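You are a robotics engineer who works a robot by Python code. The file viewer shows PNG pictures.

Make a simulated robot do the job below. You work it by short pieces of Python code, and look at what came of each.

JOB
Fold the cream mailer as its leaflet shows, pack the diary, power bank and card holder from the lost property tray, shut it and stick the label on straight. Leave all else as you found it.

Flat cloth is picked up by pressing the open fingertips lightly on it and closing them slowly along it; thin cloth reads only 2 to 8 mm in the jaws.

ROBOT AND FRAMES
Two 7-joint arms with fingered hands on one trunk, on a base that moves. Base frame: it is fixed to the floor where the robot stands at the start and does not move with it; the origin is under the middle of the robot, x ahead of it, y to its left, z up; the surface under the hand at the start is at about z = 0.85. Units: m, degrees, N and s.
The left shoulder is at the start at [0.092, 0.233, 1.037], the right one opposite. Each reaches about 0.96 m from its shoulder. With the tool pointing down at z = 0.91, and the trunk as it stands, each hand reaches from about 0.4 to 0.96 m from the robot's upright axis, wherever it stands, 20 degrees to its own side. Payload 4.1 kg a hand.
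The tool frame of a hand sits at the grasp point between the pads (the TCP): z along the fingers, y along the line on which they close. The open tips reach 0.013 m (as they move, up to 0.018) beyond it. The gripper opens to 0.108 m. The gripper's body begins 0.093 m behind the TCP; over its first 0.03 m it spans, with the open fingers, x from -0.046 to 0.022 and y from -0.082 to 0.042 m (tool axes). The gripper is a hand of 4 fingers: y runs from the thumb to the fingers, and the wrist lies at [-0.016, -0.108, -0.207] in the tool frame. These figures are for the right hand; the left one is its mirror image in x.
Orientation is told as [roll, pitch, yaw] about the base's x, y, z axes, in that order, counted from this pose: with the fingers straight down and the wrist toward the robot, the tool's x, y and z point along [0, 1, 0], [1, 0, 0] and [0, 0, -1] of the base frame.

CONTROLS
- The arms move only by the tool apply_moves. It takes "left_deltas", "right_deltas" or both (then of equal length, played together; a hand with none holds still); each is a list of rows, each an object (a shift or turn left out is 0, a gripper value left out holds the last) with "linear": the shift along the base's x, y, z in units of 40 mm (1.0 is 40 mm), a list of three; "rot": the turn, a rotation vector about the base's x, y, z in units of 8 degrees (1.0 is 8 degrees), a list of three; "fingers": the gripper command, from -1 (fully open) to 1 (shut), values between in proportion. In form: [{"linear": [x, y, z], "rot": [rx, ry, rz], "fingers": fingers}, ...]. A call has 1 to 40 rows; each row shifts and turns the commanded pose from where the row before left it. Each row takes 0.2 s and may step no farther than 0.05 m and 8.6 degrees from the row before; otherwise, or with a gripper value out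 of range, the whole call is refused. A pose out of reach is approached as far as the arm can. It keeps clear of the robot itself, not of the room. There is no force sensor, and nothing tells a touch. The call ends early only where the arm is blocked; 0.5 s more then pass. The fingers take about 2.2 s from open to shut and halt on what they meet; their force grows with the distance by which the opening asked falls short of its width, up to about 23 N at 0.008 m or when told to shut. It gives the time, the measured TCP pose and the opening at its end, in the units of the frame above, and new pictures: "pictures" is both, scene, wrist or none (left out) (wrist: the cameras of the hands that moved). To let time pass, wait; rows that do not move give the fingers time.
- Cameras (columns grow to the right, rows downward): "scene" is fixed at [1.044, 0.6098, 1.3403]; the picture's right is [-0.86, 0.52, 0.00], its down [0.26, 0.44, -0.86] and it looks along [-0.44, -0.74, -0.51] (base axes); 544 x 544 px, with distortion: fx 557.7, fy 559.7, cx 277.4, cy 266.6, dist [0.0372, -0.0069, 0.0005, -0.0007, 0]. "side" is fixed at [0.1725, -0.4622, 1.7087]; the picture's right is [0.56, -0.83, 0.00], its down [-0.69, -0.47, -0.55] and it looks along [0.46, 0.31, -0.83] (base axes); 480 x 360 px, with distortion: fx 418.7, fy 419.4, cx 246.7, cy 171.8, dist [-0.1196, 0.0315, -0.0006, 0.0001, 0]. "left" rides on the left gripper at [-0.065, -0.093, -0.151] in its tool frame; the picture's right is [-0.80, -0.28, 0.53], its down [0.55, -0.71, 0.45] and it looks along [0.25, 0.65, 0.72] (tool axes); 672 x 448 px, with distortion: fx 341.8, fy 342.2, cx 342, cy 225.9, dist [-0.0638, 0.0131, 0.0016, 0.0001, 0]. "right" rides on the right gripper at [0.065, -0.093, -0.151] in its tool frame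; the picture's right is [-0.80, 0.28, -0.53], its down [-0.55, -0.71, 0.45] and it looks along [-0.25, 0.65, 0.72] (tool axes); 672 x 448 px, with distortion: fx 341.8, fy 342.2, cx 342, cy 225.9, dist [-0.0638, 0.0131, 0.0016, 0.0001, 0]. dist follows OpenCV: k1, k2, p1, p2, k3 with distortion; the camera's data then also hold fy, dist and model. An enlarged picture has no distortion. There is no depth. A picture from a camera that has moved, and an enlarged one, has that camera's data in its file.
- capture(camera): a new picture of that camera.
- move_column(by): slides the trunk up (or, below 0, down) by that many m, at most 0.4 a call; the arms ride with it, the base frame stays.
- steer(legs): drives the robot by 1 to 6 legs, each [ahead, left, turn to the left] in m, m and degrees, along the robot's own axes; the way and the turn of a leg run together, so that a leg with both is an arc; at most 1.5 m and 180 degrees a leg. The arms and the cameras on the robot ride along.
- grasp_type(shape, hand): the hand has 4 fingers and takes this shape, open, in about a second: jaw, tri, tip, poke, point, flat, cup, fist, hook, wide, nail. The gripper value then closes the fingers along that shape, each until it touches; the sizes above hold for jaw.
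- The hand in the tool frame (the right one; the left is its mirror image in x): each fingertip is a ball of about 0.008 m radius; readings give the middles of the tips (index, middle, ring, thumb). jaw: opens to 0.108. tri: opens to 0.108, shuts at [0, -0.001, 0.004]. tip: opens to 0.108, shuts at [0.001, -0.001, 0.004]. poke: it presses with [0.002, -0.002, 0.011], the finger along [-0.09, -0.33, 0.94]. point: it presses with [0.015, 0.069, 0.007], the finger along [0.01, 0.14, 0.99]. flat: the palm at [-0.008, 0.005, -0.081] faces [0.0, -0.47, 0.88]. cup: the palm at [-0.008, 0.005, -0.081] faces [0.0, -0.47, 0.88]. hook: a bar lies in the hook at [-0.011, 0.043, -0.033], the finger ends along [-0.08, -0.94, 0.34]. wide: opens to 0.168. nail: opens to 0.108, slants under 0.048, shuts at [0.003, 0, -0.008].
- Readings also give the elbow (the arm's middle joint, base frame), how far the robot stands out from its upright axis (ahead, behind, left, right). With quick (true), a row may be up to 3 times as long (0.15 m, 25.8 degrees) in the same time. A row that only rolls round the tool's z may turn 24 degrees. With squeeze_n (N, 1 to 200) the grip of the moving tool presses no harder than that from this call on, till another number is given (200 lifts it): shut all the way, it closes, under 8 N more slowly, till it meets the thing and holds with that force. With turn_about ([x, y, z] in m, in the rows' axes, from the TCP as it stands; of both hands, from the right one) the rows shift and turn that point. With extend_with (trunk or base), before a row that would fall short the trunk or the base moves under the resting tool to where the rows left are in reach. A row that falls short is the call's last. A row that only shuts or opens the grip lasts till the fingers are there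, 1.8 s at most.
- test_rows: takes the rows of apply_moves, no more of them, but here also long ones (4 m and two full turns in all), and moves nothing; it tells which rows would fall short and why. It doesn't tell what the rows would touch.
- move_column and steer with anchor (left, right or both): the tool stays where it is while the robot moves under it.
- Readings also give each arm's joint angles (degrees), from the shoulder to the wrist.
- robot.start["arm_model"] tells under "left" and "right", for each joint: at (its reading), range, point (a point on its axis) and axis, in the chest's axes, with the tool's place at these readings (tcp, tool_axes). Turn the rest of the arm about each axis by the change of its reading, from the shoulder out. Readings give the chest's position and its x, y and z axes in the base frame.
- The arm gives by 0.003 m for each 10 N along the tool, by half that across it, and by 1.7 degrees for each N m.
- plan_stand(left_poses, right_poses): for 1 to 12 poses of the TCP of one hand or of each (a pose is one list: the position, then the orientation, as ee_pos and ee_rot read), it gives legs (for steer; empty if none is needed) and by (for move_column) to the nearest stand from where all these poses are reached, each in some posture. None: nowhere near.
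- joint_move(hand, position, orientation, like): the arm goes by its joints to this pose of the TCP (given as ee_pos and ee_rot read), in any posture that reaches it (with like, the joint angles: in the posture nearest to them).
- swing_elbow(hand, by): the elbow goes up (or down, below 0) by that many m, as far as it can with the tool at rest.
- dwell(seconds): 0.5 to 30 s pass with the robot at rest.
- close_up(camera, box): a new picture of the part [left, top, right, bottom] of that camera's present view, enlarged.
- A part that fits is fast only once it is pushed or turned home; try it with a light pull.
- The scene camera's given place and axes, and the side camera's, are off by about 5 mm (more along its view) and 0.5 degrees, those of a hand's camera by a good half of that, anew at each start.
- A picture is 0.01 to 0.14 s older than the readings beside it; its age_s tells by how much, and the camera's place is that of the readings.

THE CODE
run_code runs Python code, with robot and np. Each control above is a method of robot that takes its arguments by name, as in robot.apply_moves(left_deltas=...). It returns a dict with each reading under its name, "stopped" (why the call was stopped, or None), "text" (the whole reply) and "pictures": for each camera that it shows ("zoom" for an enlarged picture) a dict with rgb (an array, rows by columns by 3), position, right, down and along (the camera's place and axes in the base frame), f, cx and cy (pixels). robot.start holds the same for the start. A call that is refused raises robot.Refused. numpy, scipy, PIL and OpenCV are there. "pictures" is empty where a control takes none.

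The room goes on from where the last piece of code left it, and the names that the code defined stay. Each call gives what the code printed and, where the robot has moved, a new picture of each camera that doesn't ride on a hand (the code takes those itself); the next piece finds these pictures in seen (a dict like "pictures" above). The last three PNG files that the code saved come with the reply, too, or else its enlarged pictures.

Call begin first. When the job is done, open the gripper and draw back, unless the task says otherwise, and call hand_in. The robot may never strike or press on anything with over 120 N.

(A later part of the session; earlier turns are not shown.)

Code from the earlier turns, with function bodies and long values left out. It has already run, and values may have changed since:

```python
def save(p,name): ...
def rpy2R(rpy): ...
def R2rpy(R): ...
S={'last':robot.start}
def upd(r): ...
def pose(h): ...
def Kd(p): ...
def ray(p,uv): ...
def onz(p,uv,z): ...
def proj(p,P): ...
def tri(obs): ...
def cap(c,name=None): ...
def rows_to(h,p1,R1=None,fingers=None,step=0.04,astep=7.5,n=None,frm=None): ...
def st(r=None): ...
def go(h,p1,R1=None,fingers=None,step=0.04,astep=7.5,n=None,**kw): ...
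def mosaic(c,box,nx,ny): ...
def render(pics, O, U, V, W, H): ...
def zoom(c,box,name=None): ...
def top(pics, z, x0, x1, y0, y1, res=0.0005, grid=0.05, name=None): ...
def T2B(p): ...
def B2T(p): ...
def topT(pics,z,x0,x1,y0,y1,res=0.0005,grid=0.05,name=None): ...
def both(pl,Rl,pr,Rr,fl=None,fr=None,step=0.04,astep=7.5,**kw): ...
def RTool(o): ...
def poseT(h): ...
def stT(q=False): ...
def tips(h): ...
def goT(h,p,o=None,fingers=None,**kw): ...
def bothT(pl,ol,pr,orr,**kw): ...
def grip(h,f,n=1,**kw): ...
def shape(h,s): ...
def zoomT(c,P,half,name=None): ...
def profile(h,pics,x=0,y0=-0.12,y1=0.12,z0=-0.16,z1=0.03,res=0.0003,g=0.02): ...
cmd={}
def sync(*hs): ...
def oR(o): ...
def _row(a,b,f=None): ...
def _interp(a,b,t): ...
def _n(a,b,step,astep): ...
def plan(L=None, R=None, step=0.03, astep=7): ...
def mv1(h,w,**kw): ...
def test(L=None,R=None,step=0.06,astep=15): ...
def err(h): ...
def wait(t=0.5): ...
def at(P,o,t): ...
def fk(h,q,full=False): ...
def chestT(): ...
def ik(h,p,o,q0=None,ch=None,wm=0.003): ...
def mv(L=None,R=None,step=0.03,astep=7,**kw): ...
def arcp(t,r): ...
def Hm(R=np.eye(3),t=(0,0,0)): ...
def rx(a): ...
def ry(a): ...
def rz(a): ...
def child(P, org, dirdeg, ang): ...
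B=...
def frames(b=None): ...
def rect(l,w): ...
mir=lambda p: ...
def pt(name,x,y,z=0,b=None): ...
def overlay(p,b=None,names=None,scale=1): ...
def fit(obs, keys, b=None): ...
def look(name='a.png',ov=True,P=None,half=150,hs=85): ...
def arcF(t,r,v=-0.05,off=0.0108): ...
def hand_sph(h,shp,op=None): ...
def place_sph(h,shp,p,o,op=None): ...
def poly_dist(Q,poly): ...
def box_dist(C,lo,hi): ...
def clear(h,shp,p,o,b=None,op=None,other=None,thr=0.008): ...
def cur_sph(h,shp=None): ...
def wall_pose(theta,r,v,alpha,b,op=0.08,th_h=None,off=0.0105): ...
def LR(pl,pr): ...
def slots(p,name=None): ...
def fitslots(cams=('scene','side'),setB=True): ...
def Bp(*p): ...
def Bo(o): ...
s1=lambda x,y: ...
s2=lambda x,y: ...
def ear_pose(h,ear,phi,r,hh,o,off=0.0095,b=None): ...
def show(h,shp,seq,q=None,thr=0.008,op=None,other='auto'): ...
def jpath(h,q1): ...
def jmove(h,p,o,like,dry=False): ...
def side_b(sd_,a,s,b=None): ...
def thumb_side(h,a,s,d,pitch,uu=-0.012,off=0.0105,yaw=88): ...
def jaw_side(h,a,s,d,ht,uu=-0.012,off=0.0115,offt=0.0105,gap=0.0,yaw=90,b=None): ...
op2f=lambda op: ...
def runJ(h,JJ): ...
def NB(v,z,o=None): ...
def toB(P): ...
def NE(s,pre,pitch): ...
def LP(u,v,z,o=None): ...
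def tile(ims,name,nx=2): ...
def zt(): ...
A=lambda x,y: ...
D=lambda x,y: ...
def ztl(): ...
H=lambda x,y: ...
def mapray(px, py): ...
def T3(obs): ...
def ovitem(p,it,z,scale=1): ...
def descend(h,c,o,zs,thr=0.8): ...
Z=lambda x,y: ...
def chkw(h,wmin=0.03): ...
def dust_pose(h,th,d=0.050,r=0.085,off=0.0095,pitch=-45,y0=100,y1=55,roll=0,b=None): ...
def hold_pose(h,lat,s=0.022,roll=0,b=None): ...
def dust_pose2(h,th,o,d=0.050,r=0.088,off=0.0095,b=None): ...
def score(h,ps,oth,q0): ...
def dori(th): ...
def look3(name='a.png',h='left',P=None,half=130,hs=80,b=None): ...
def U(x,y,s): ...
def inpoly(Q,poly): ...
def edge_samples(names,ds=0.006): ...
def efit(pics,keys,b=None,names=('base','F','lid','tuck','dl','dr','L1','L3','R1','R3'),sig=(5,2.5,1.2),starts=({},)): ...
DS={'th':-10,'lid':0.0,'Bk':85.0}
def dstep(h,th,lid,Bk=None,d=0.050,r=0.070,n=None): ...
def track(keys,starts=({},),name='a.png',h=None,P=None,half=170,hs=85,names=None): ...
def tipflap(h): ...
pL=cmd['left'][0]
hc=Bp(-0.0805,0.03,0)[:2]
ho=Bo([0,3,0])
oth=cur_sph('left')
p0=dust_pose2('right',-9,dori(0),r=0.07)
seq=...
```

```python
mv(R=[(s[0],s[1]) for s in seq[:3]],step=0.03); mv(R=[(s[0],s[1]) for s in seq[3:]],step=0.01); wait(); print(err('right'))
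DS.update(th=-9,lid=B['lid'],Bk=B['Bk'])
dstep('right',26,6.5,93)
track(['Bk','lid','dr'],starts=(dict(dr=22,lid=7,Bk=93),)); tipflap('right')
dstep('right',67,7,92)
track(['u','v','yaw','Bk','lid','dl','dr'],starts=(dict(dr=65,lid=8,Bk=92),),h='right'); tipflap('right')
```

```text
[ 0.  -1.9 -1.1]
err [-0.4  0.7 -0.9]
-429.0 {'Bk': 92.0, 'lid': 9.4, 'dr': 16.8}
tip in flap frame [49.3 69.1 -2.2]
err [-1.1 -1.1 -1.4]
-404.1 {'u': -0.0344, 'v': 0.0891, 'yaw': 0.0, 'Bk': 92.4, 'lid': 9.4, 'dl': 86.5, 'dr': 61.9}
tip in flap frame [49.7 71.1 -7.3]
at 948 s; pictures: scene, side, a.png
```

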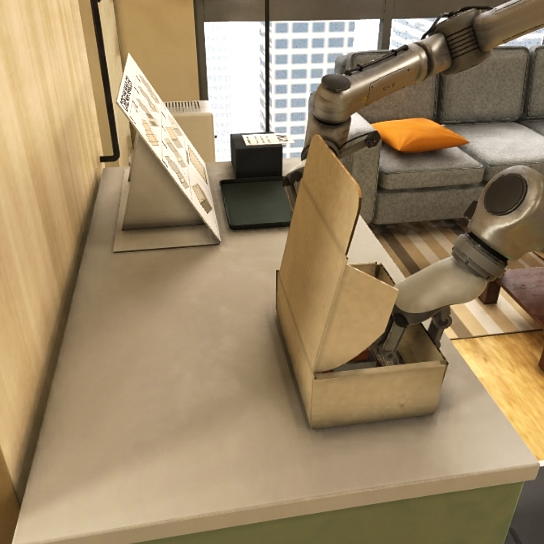

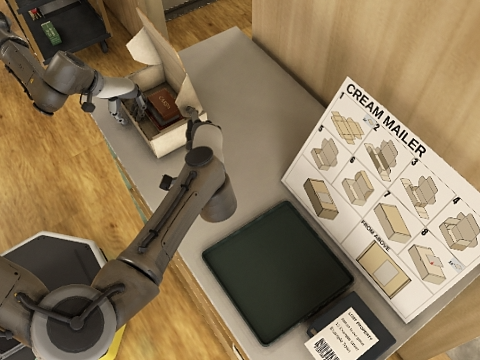

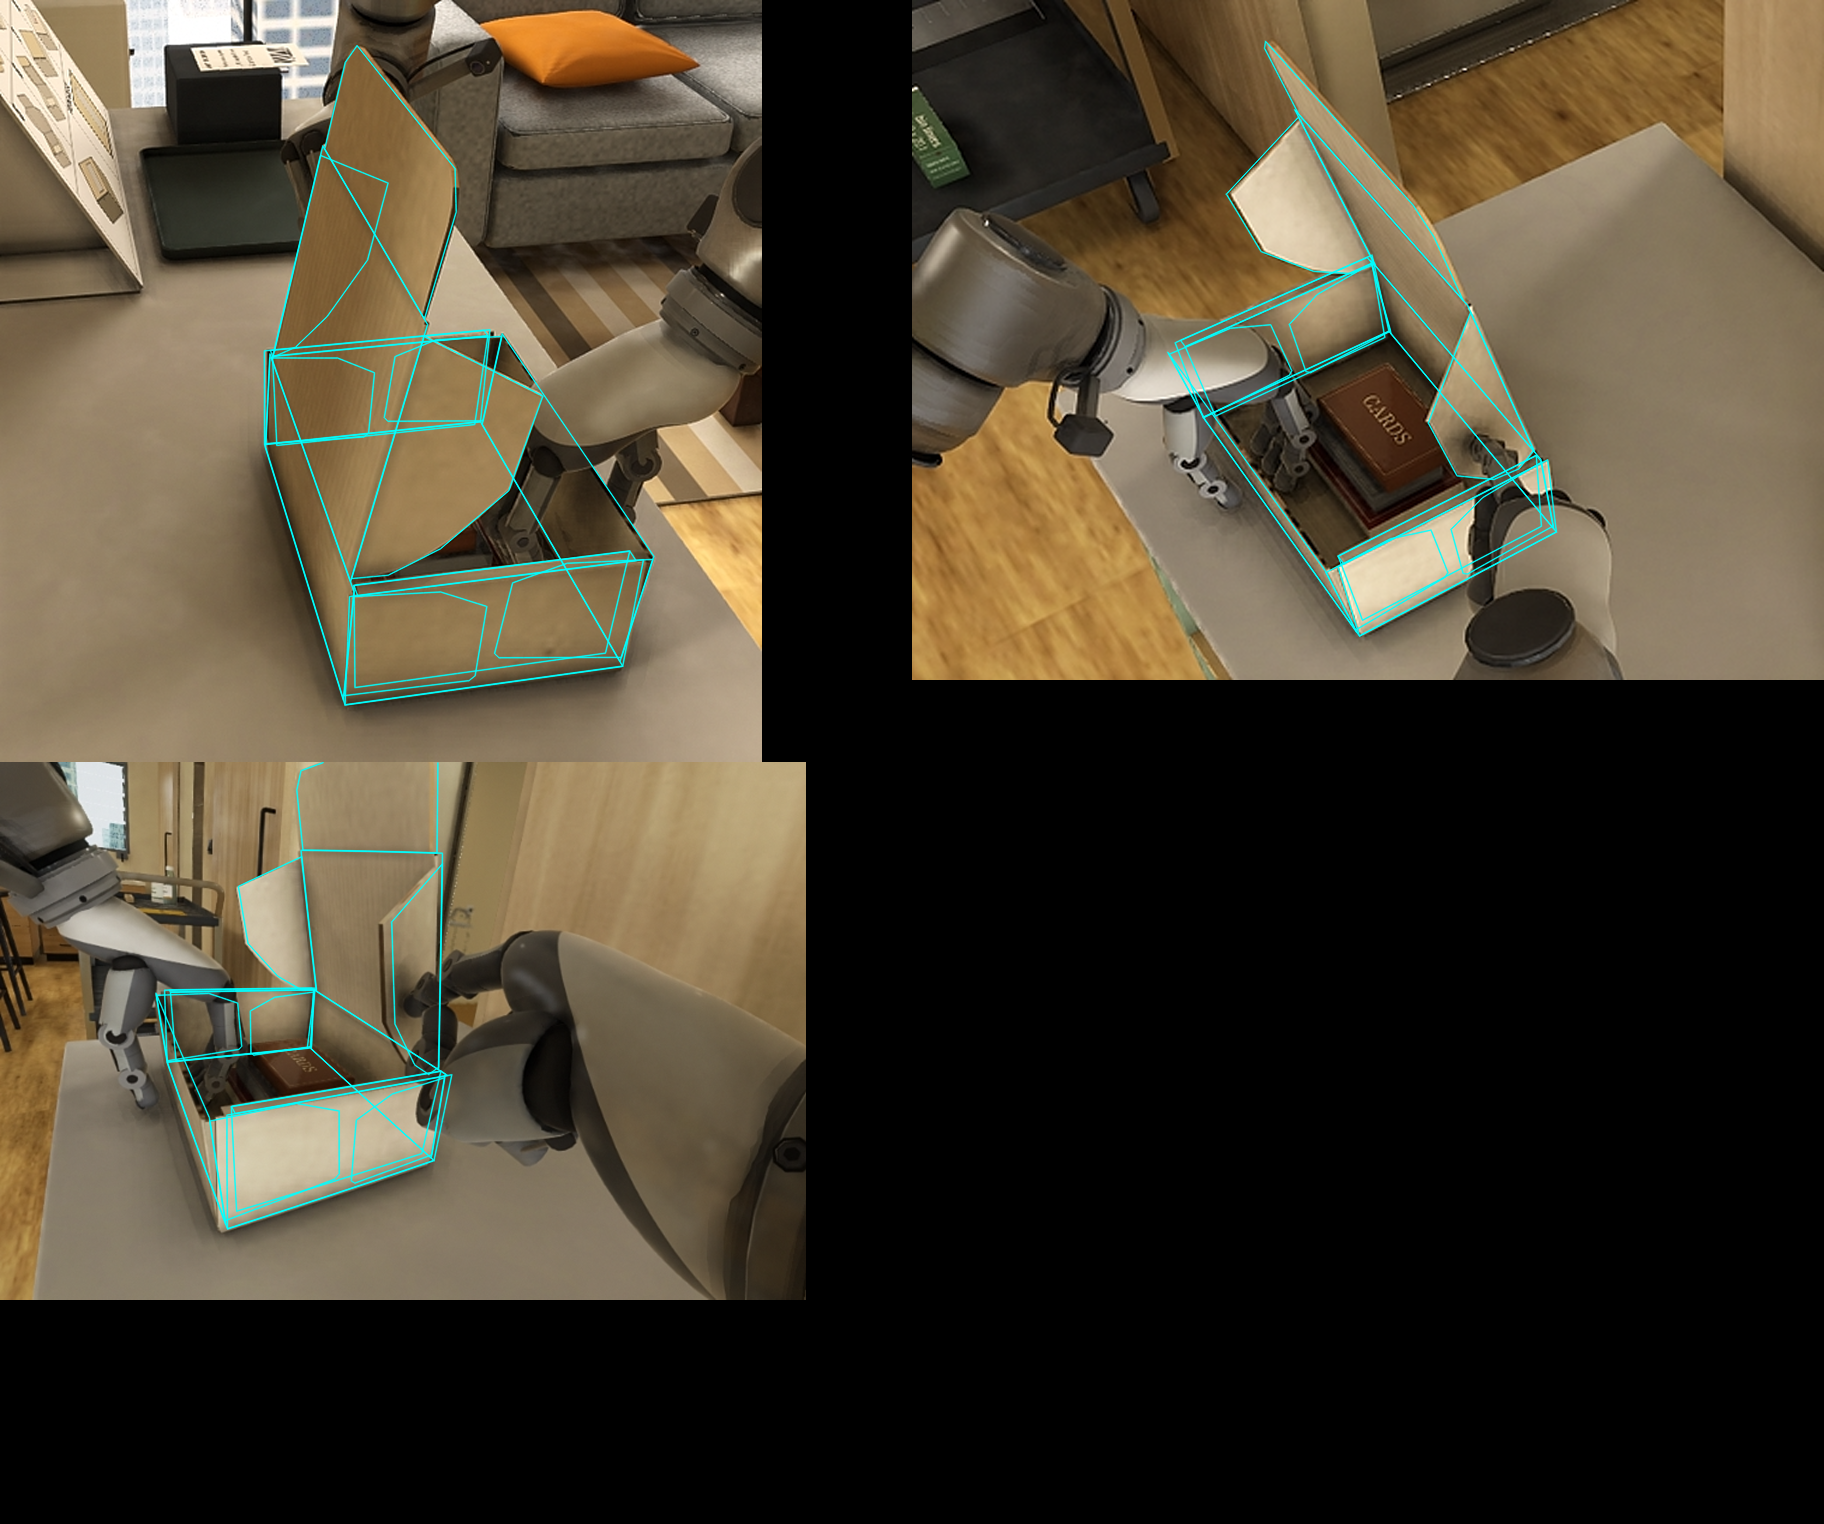

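```python
dstep('right',100,4,90)
dstep('right',130,0,87)
track(['Bk','lid','dr'],starts=(dict(dr=130,lid=-3,Bk=90),),h='right',name='b.png'); tipflap('right')
dstep('right',62,1,88)
track(['u','v','yaw','Bk','lid','dl','dr'],starts=(dict(dr=90,lid=-1,Bk=89),),h='right'); tipflap('right')
```

```text
err [-1.1 -2.1 -0.4]
err [-3.1  0.1 -1.6]
-430.4 {'Bk': 88.7, 'lid': -3.0, 'dr': 129.7}
tip in flap frame [ 51.3  67.1 -11.3]
err [-1.1  1.8 -1.7]
-459.0 {'u': -0.0343, 'v': 0.0891, 'yaw': 0.0, 'Bk': 88.7, 'lid': -2.2, 'dl': 89.8, 'dr': 89.7}
tip in flap frame [ 43.   66.1 -30.5]
at 956 s; pictures: scene, side, b.png, a.png
```

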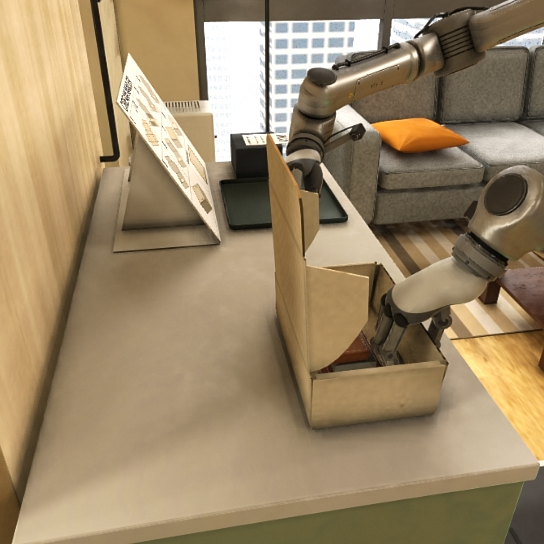

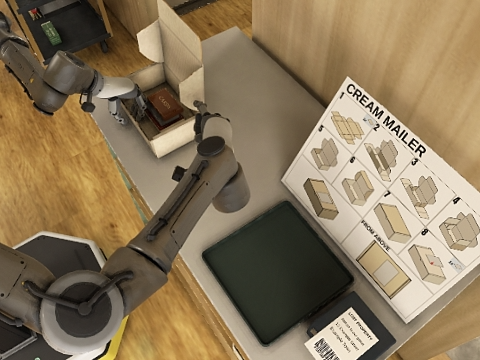

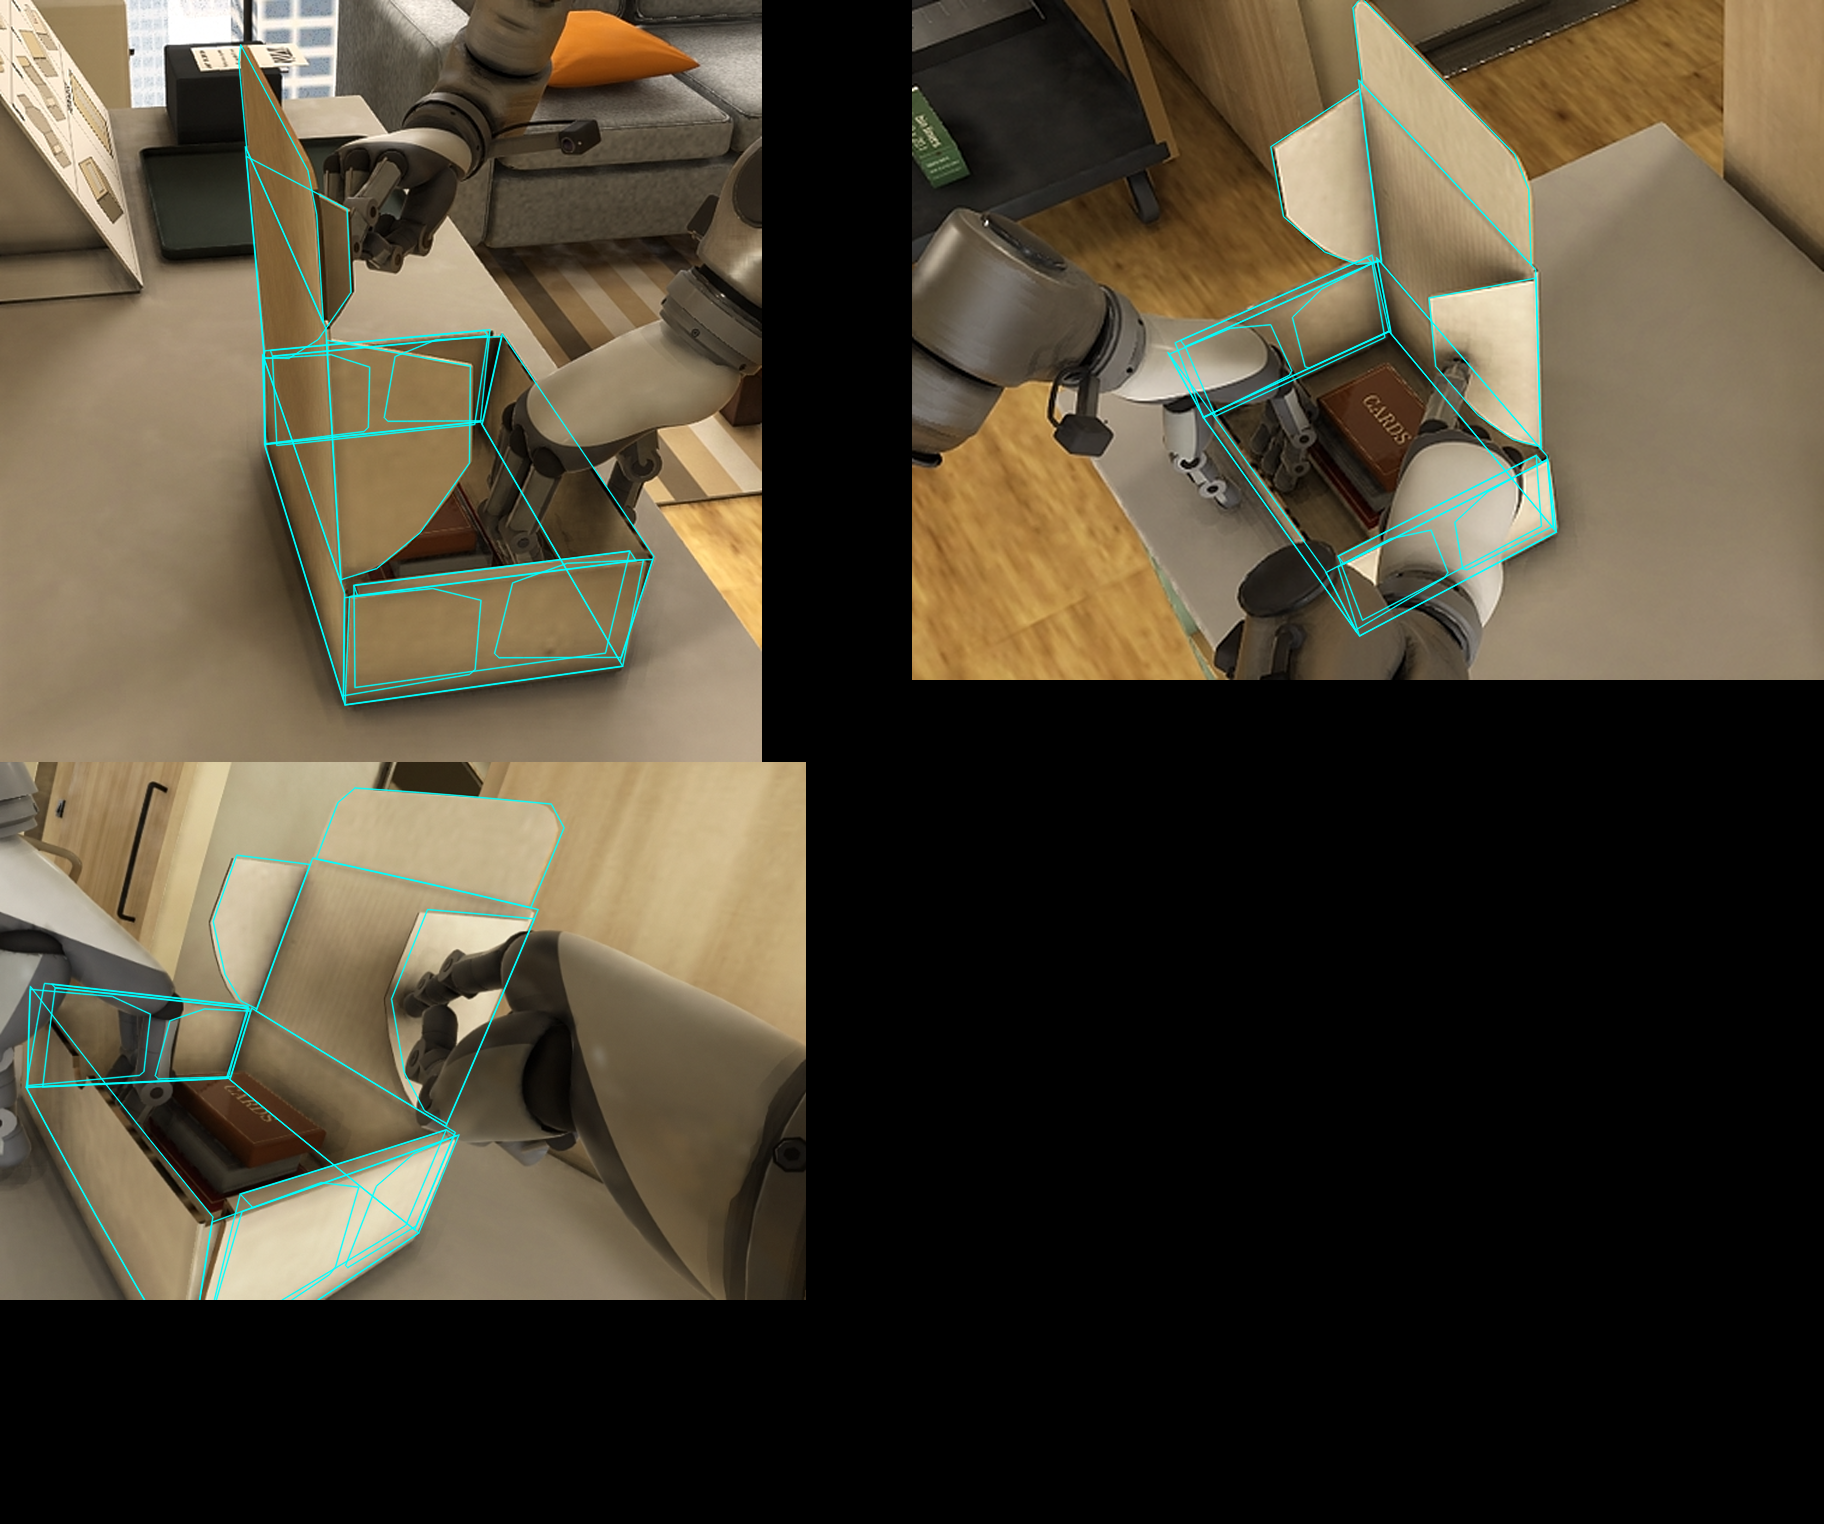

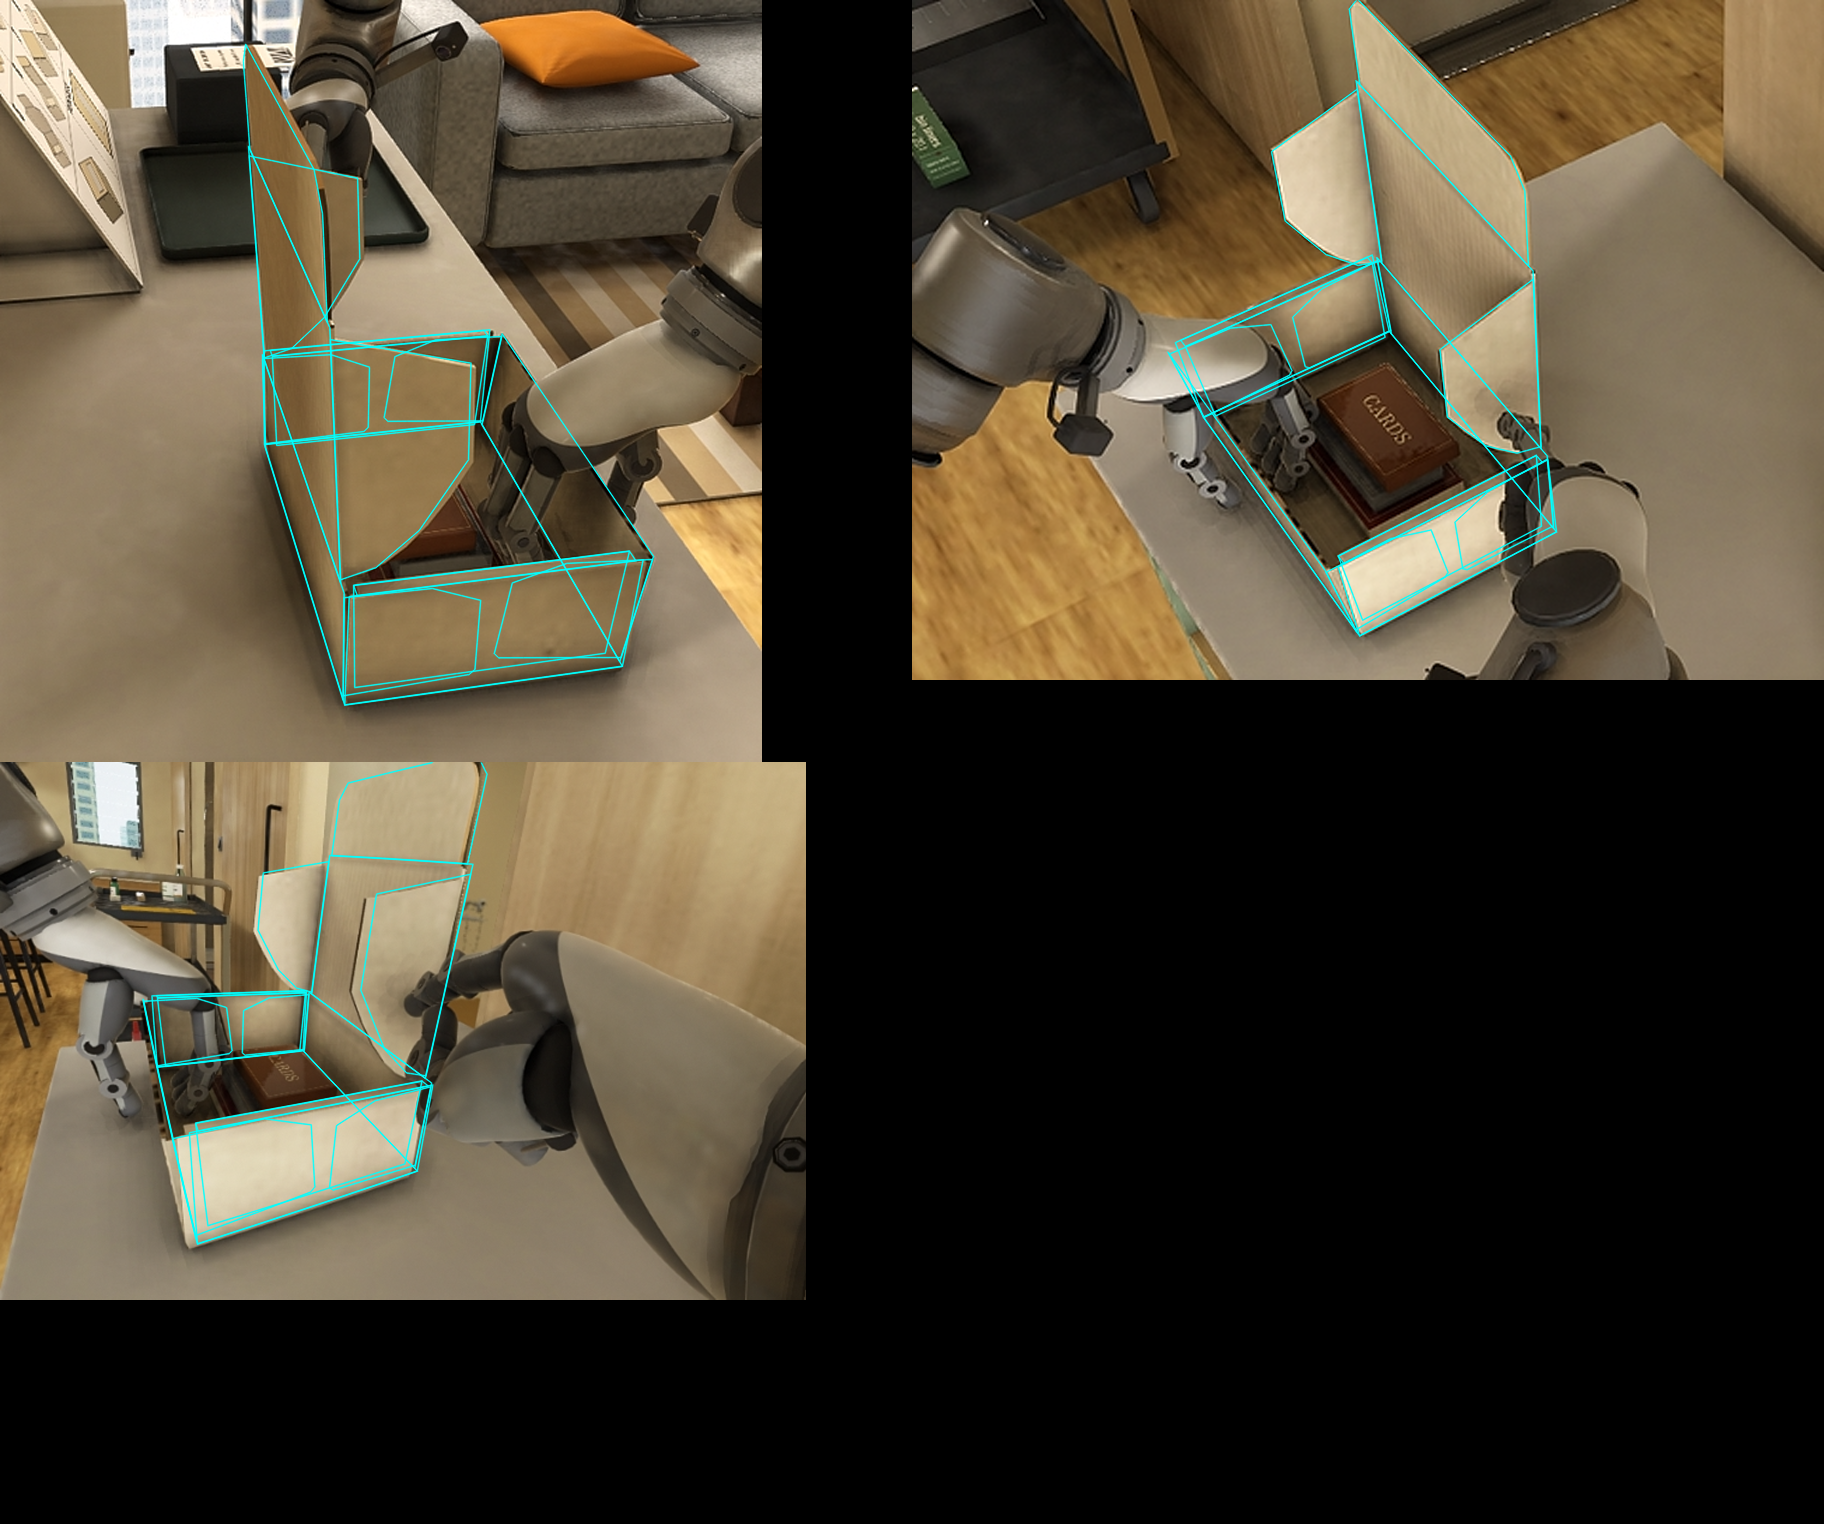

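```python
pR=cmd['right'][0]
mv(R=[(pR+[-0.02,-0.06,0.04],None)],L=[(np.r_[hc,0.03],ho)],step=0.015)
mv(L=[(np.r_[hc+[-0.004,0],0.11],ho)],step=0.02)
mv(L=[([-0.13,0.30,0.17],[0,0,-25])],R=[([-0.09,-0.14,0.26],[0,0,15])],step=0.03); wait()
shape('right','jaw'); shape('left','point'); grip('right',op2f(0.04),1,squeeze_n=10); wait()
track(['u','v','yaw','Bk','lid','dl','dr','tuck'])
def tuck_pinch(Bk,lid,th,pitch,s=0.048,lat=0.0):
    b=dict(B,Bk=Bk,lid=lid,tuck=th); R=Bo([0,pitch,0])
    return at(pt('tuck',s,lat,0,b),R,[0,0,0.003]),R,b
TS=[(B['Bk'],B['lid'],0,3),(92,12,4,-30),(88,12,22,-45),(86,4,45,-52),(85,-4,70,-62),(85,-6,100,-70)]
show('right','jaw',[tuck_pinch(*t) for t in TS],op=0.003,thr=0.012)
```

```text
-463.4 {'u': -0.0344, 'v': 0.0887, 'yaw': -0.1, 'Bk': 88.6, 'lid': -1.9, 'dl': 85.0, 'dr': 94.4, 'tuck': -0.8}
0 [0.055 0.089 0.272] ik 0.0 43 {'tuck:iT': 0, 'tuck:rT': 0, 'tuck:mT': 0, 'tuck:i2': 2, 'tuck:tT': 2, 'tuck:t2': 3, 'tuck:r2': 3}
1 [-0.013  0.089  0.265] ik 0.0 21 {'tuck:rT': -1, 'tuck:iT': 0, 'tuck:mT': 0, 'tuck:i2': 1, 'tuck:tT': 1, 'tuck:r2': 2, 'tuck:m2': 3}
2 [-0.009  0.089  0.262] ik 0.0 33 {'tuck:rT': -1, 'tuck:iT': 0, 'tuck:mT': 0, 'tuck:i2': 1, 'tuck:tT': 1, 'tuck:r2': 2, 'tuck:m2': 3}
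3 [0.01  0.089 0.257] ik 0.0 37 {'tuck:rT': -1, 'tuck:iT': 0, 'tuck:mT': 0, 'tuck:i2': 1, 'tuck:tT': 1, 'tuck:r2': 2, 'tuck:m2': 4}
4 [0.026 0.089 0.244] ik 0.0 38 {'tuck:iT': 0, 'tuck:rT': 0, 'tuck:mT': 0, 'tuck:i2': 2, 'tuck:tT': 2, 'tuck:t2': 3, 'tuck:r2': 3}
5 [0.025 0.089 0.22 ] ik 0.0 39 {'tuck:iT': -1, 'tuck:mT': -1, 'tuck:t2': 0, 'tuck:rT': 0, 'tuck:tT': 1, 'tuck:i2': 2, 'tuck:m2': 4}
at 968 s; pictures: scene, side, a.png
```

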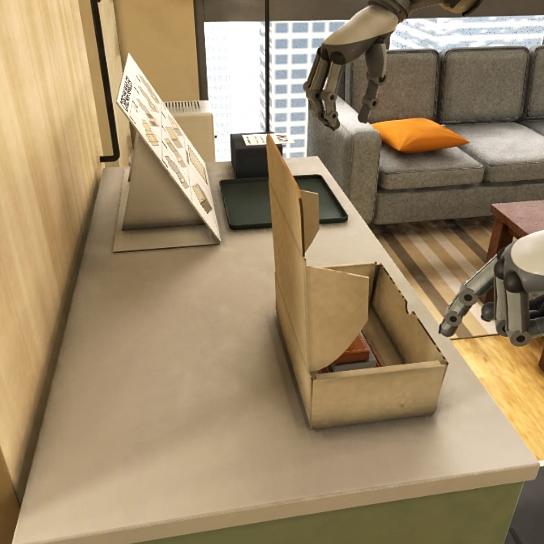

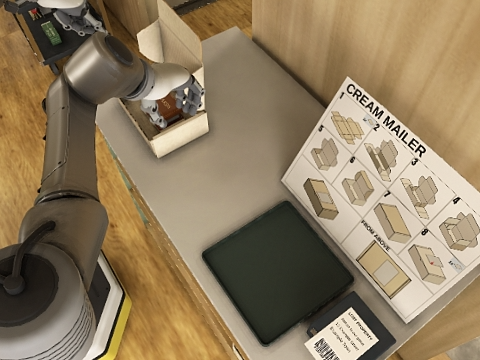

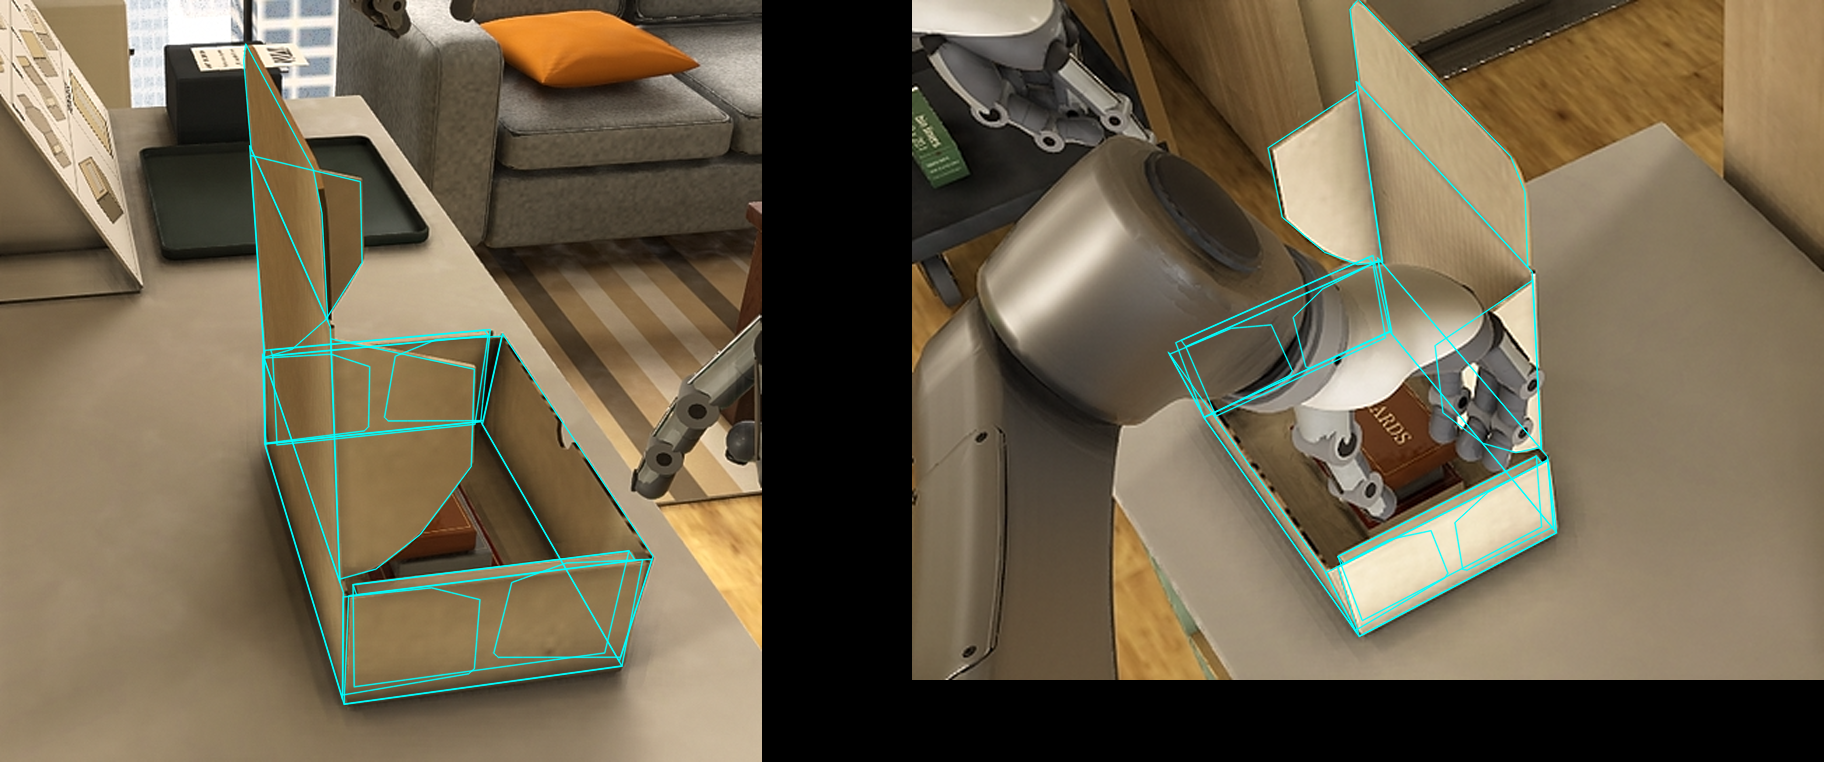

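```python
SP=0.045
p,R,b=tuck_pinch(*TS[0],s=SP)
mv(R=[([-0.04,0.05,0.32],[0,0,0]),(p+[0,0,0.045],R)],step=0.035); mv(R=[(p,R)],step=0.012); wait()
grip('right',1,2,squeeze_n=10); wait(); print(err('right'),S['last']['right_width'])
def tstep(a,b_,n=5):
    W=[tuck_pinch(*(np.array(a)+(np.array(b_)-np.array(a))*t),s=SP)[:2] for t in np.linspace(0,1,n+1)[1:]]
    mv(R=W,step=0.008,astep=4); wait(); print('err',err('right'),S['last']['right_width'])
TS[1]=(92,12,5,-35)
tstep(TS[0],TS[1])
track(['u','v','yaw','Bk','lid','tuck'],starts=(dict(Bk=92,lid=12,tuck=5),),name='b.png',P=[B['u']+0.03,B['v'],0.16])
tstep(TS[1],TS[2],3)
track(['u','v','yaw','Bk','lid','tuck'],starts=(dict(Bk=88,lid=12,tuck=22),dict(Bk=86,lid=20,tuck=5)),P=[B['u']+0.03,B['v'],0.16])
```

```text
[-0.6 -0.1 -2.7] 0.0003
err [-1.8 -0.4 -0.2] 0.0003
-417.3 {'u': -0.0344, 'v': 0.0881, 'yaw': -0.6, 'Bk': 92.8, 'lid': 10.6, 'tuck': 11.9}
err [-1.7  1.4  3.4] 0.0003
-436.8 {'u': -0.0345, 'v': 0.0878, 'yaw': -0.4, 'Bk': 90.1, 'lid': 12.4, 'tuck': 14.4}
at 981 s; pictures: scene, side, b.png, a.png
```

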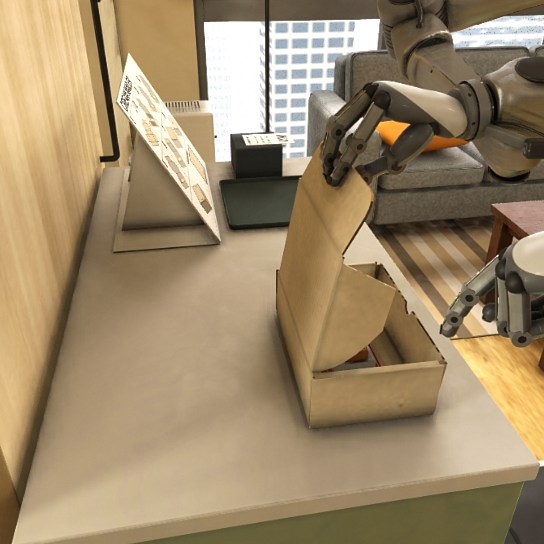

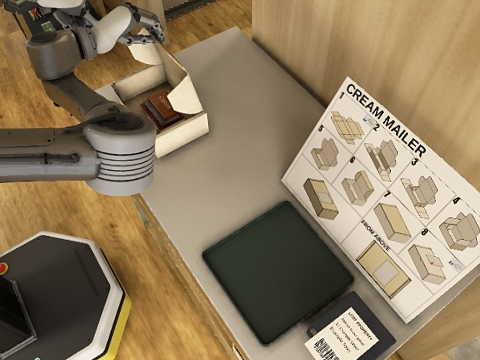

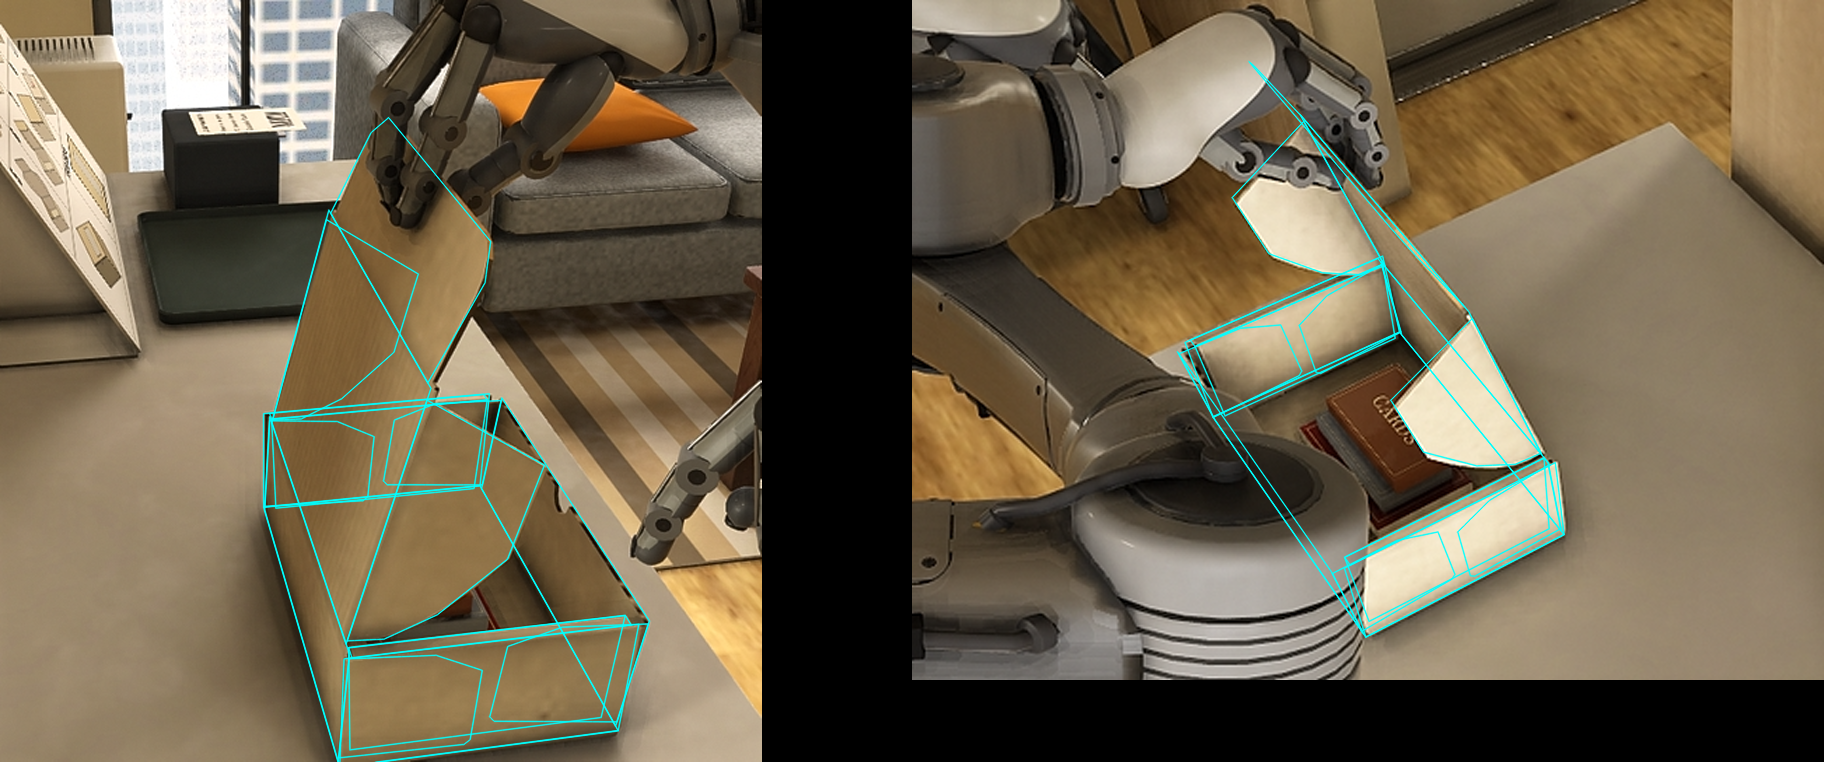

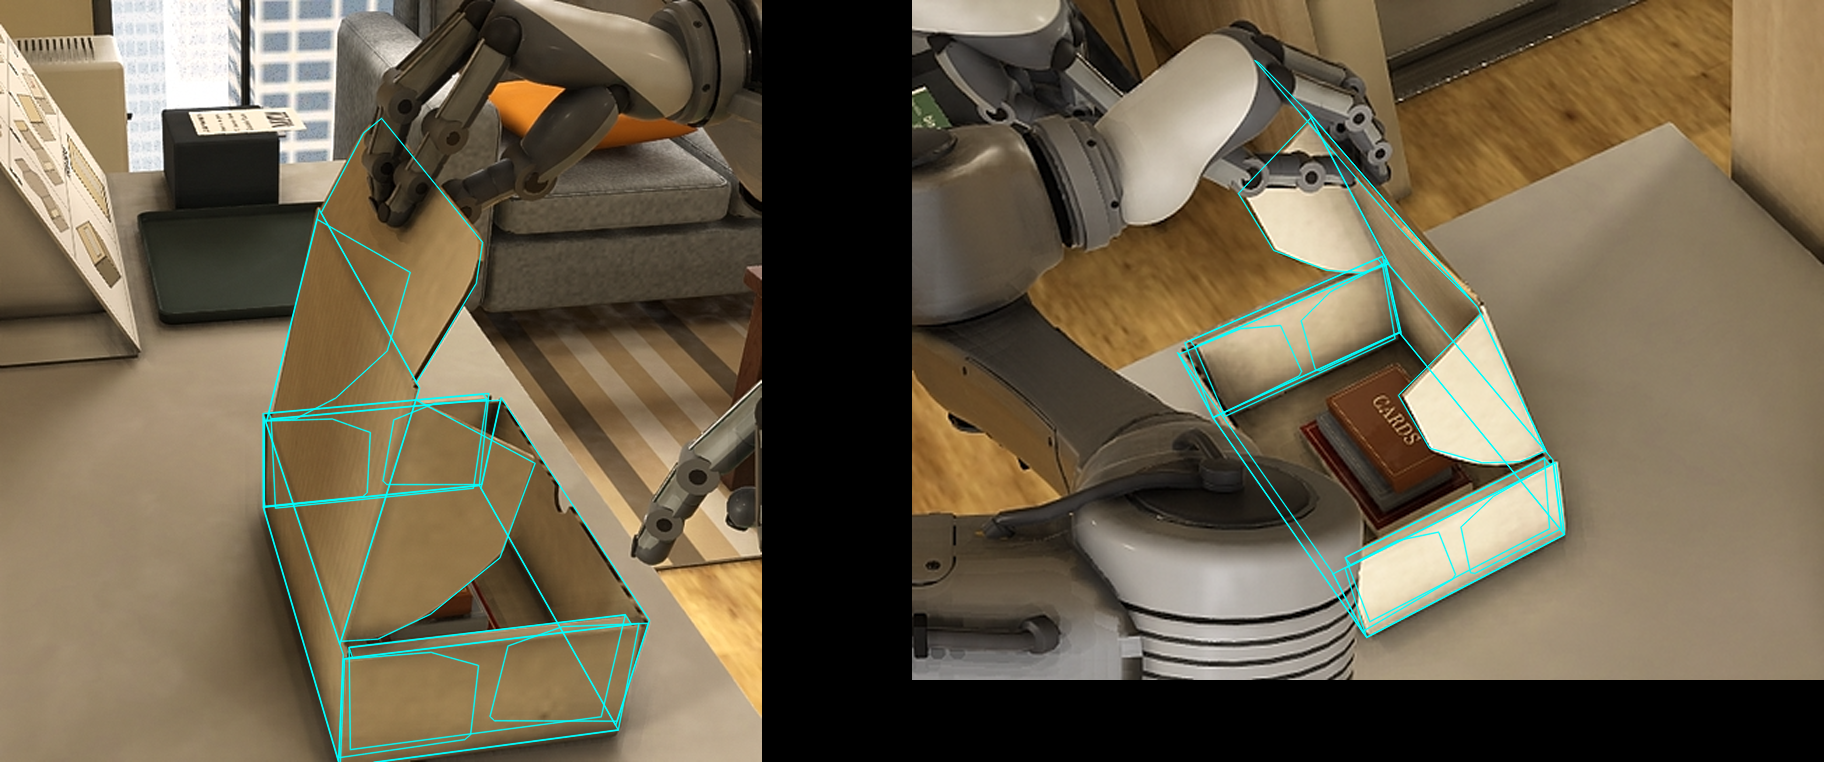

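```python
def tipsin(h,k):
    M=frames()[k]; print('tips in',k,((tips(h)-M[:3,3])@M[:3,:3]*1000).round(1).tolist())
tipsin('right','tuck')
grip('right',1,1,squeeze_n=18)
mid=(87,9,36,-50)
tstep(TS[2],mid,3)
track(['u','v','yaw','Bk','lid','tuck'],starts=(dict(Bk=88,lid=9,tuck=33),dict(Bk=86,lid=16,tuck=18)),P=[B['u']+0.03,B['v'],0.16]); tipsin('right','tuck'); stT(1)
```

```text
tips in tuck [[45.1, 10.7, -9.2], [46.6, -8.6, -9.3], [49.4, -26.5, -7.9], [42.5, 3.0, 6.0]]
err [-4.3 -0.8  4.3] 0.0003
-426.8 {'u': -0.0326, 'v': 0.0876, 'yaw': -1.1, 'Bk': 89.3, 'lid': 10.7, 'tuck': 22.5}
tips in tuck [[45.2, 7.7, -5.6], [45.5, -10.2, -6.3], [49.3, -27.8, -5.4], [42.3, 0.7, 7.8]]
left [-0.1301  0.303   0.1695] [  0.    0.1 -24.8] w 0.0 point ('q', [34.8, 63.0, -53.8, 136.7, 33.9, -69.3, 54.9], 'el', array([-0.39,  0.66,  0.35]))
right [-0.0066  0.0867  0.2598] [ -0.1 -49.9  -0.3] w 0.0003 jaw ('q', [65.7, 34.9, -94.8, 113.3, -23.0, -96.0, 109.2], 'el', array([-0.23, -0.26,  0.37]))
at 983 s; pictures: scene, side, a.png
```

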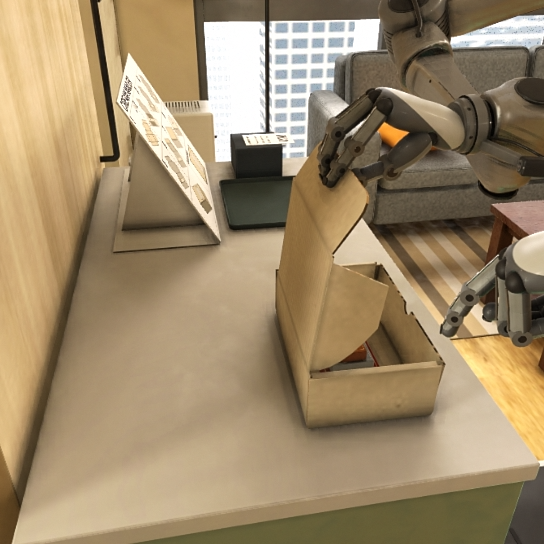

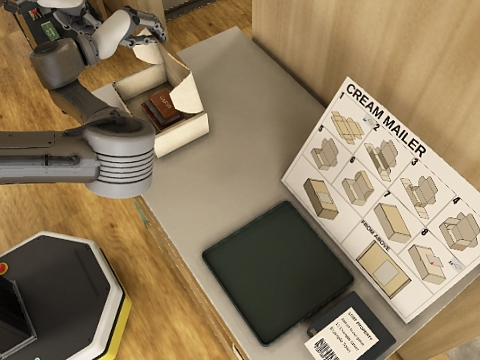

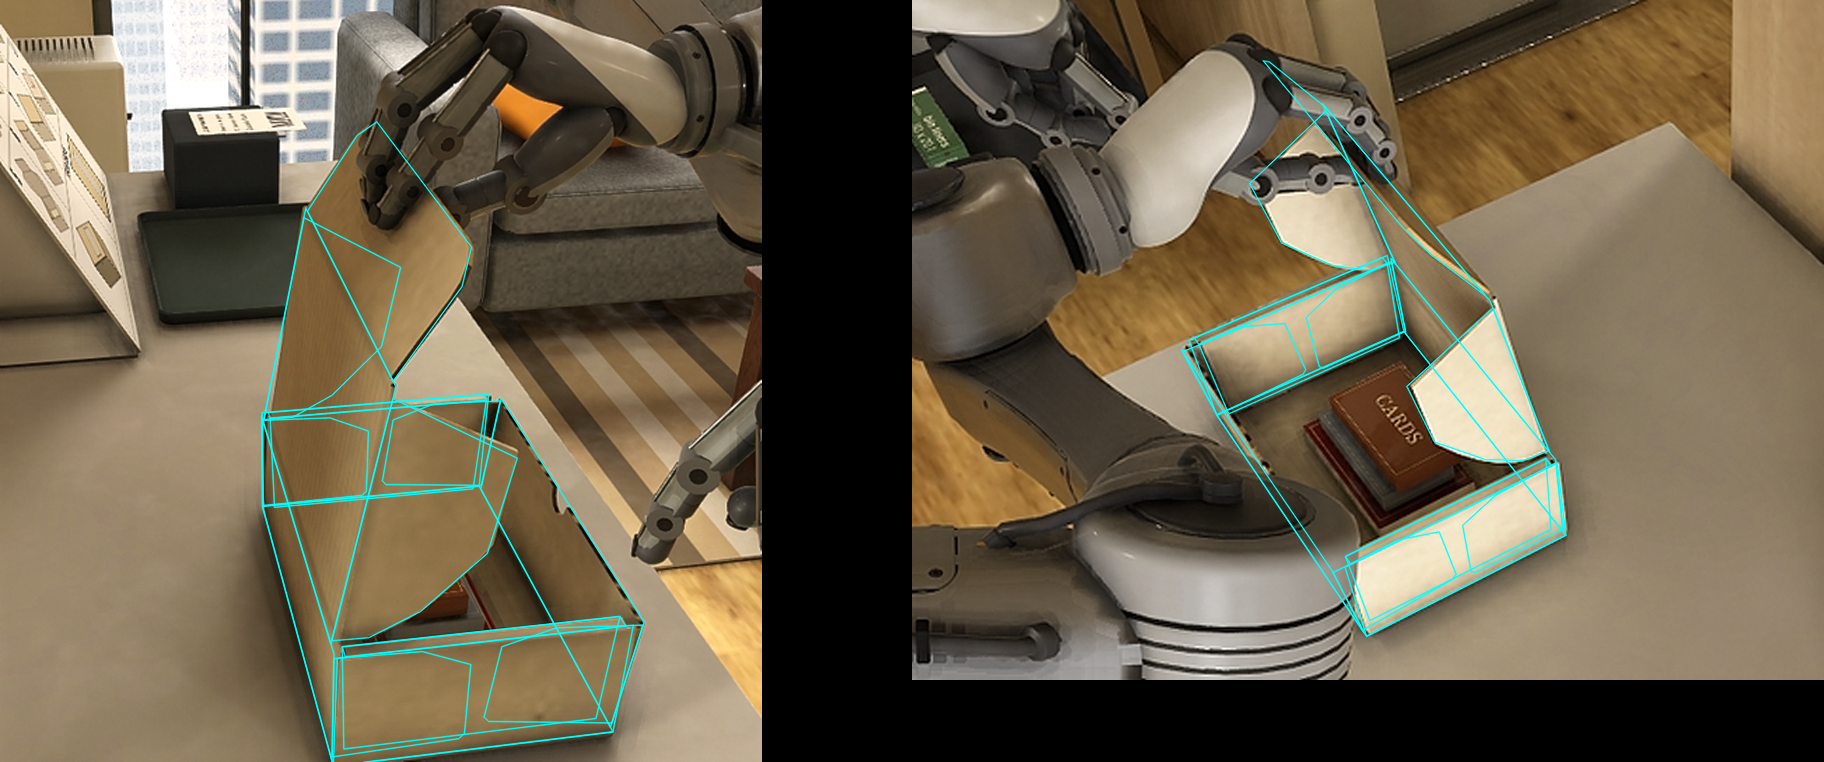

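```python
mid2=(87,2,62,-58)
tstep(mid,mid2,5)
track(['u','v','yaw','Bk','lid','tuck'],starts=(dict(Bk=88,lid=3,tuck=58),dict(Bk=86,lid=10,tuck=40)),P=[B['u']+0.03,B['v'],0.16]); tipsin('right','tuck'); stT(1)
```

```text
err [-2.5  0.2  3.5] 0.0003
-461.6 {'u': -0.0323, 'v': 0.0877, 'yaw': -0.9, 'Bk': 88.4, 'lid': 2.3, 'tuck': 57.4}
tips in tuck [[42.4, 7.9, -6.4], [42.7, -10.0, -6.9], [47.2, -26.9, -7.9], [44.1, 0.8, 6.3]]
left [-0.13    0.3033  0.1695] [  0.    0.1 -24.8] w 0.0 point ('q', [34.9, 63.1, -53.7, 136.8, 34.0, -69.3, 55.0], 'el', array([-0.39,  0.66,  0.35]))
right [0.0054 0.087  0.2478] [  0.3 -58.3  -1.3] w 0.0003 jaw ('q', [64.6, 32.9, -98.5, 106.3, -32.2, -96.8, 114.0], 'el', array([-0.23, -0.25,  0.35]))
at 985 s; pictures: scene, side, a.png
```

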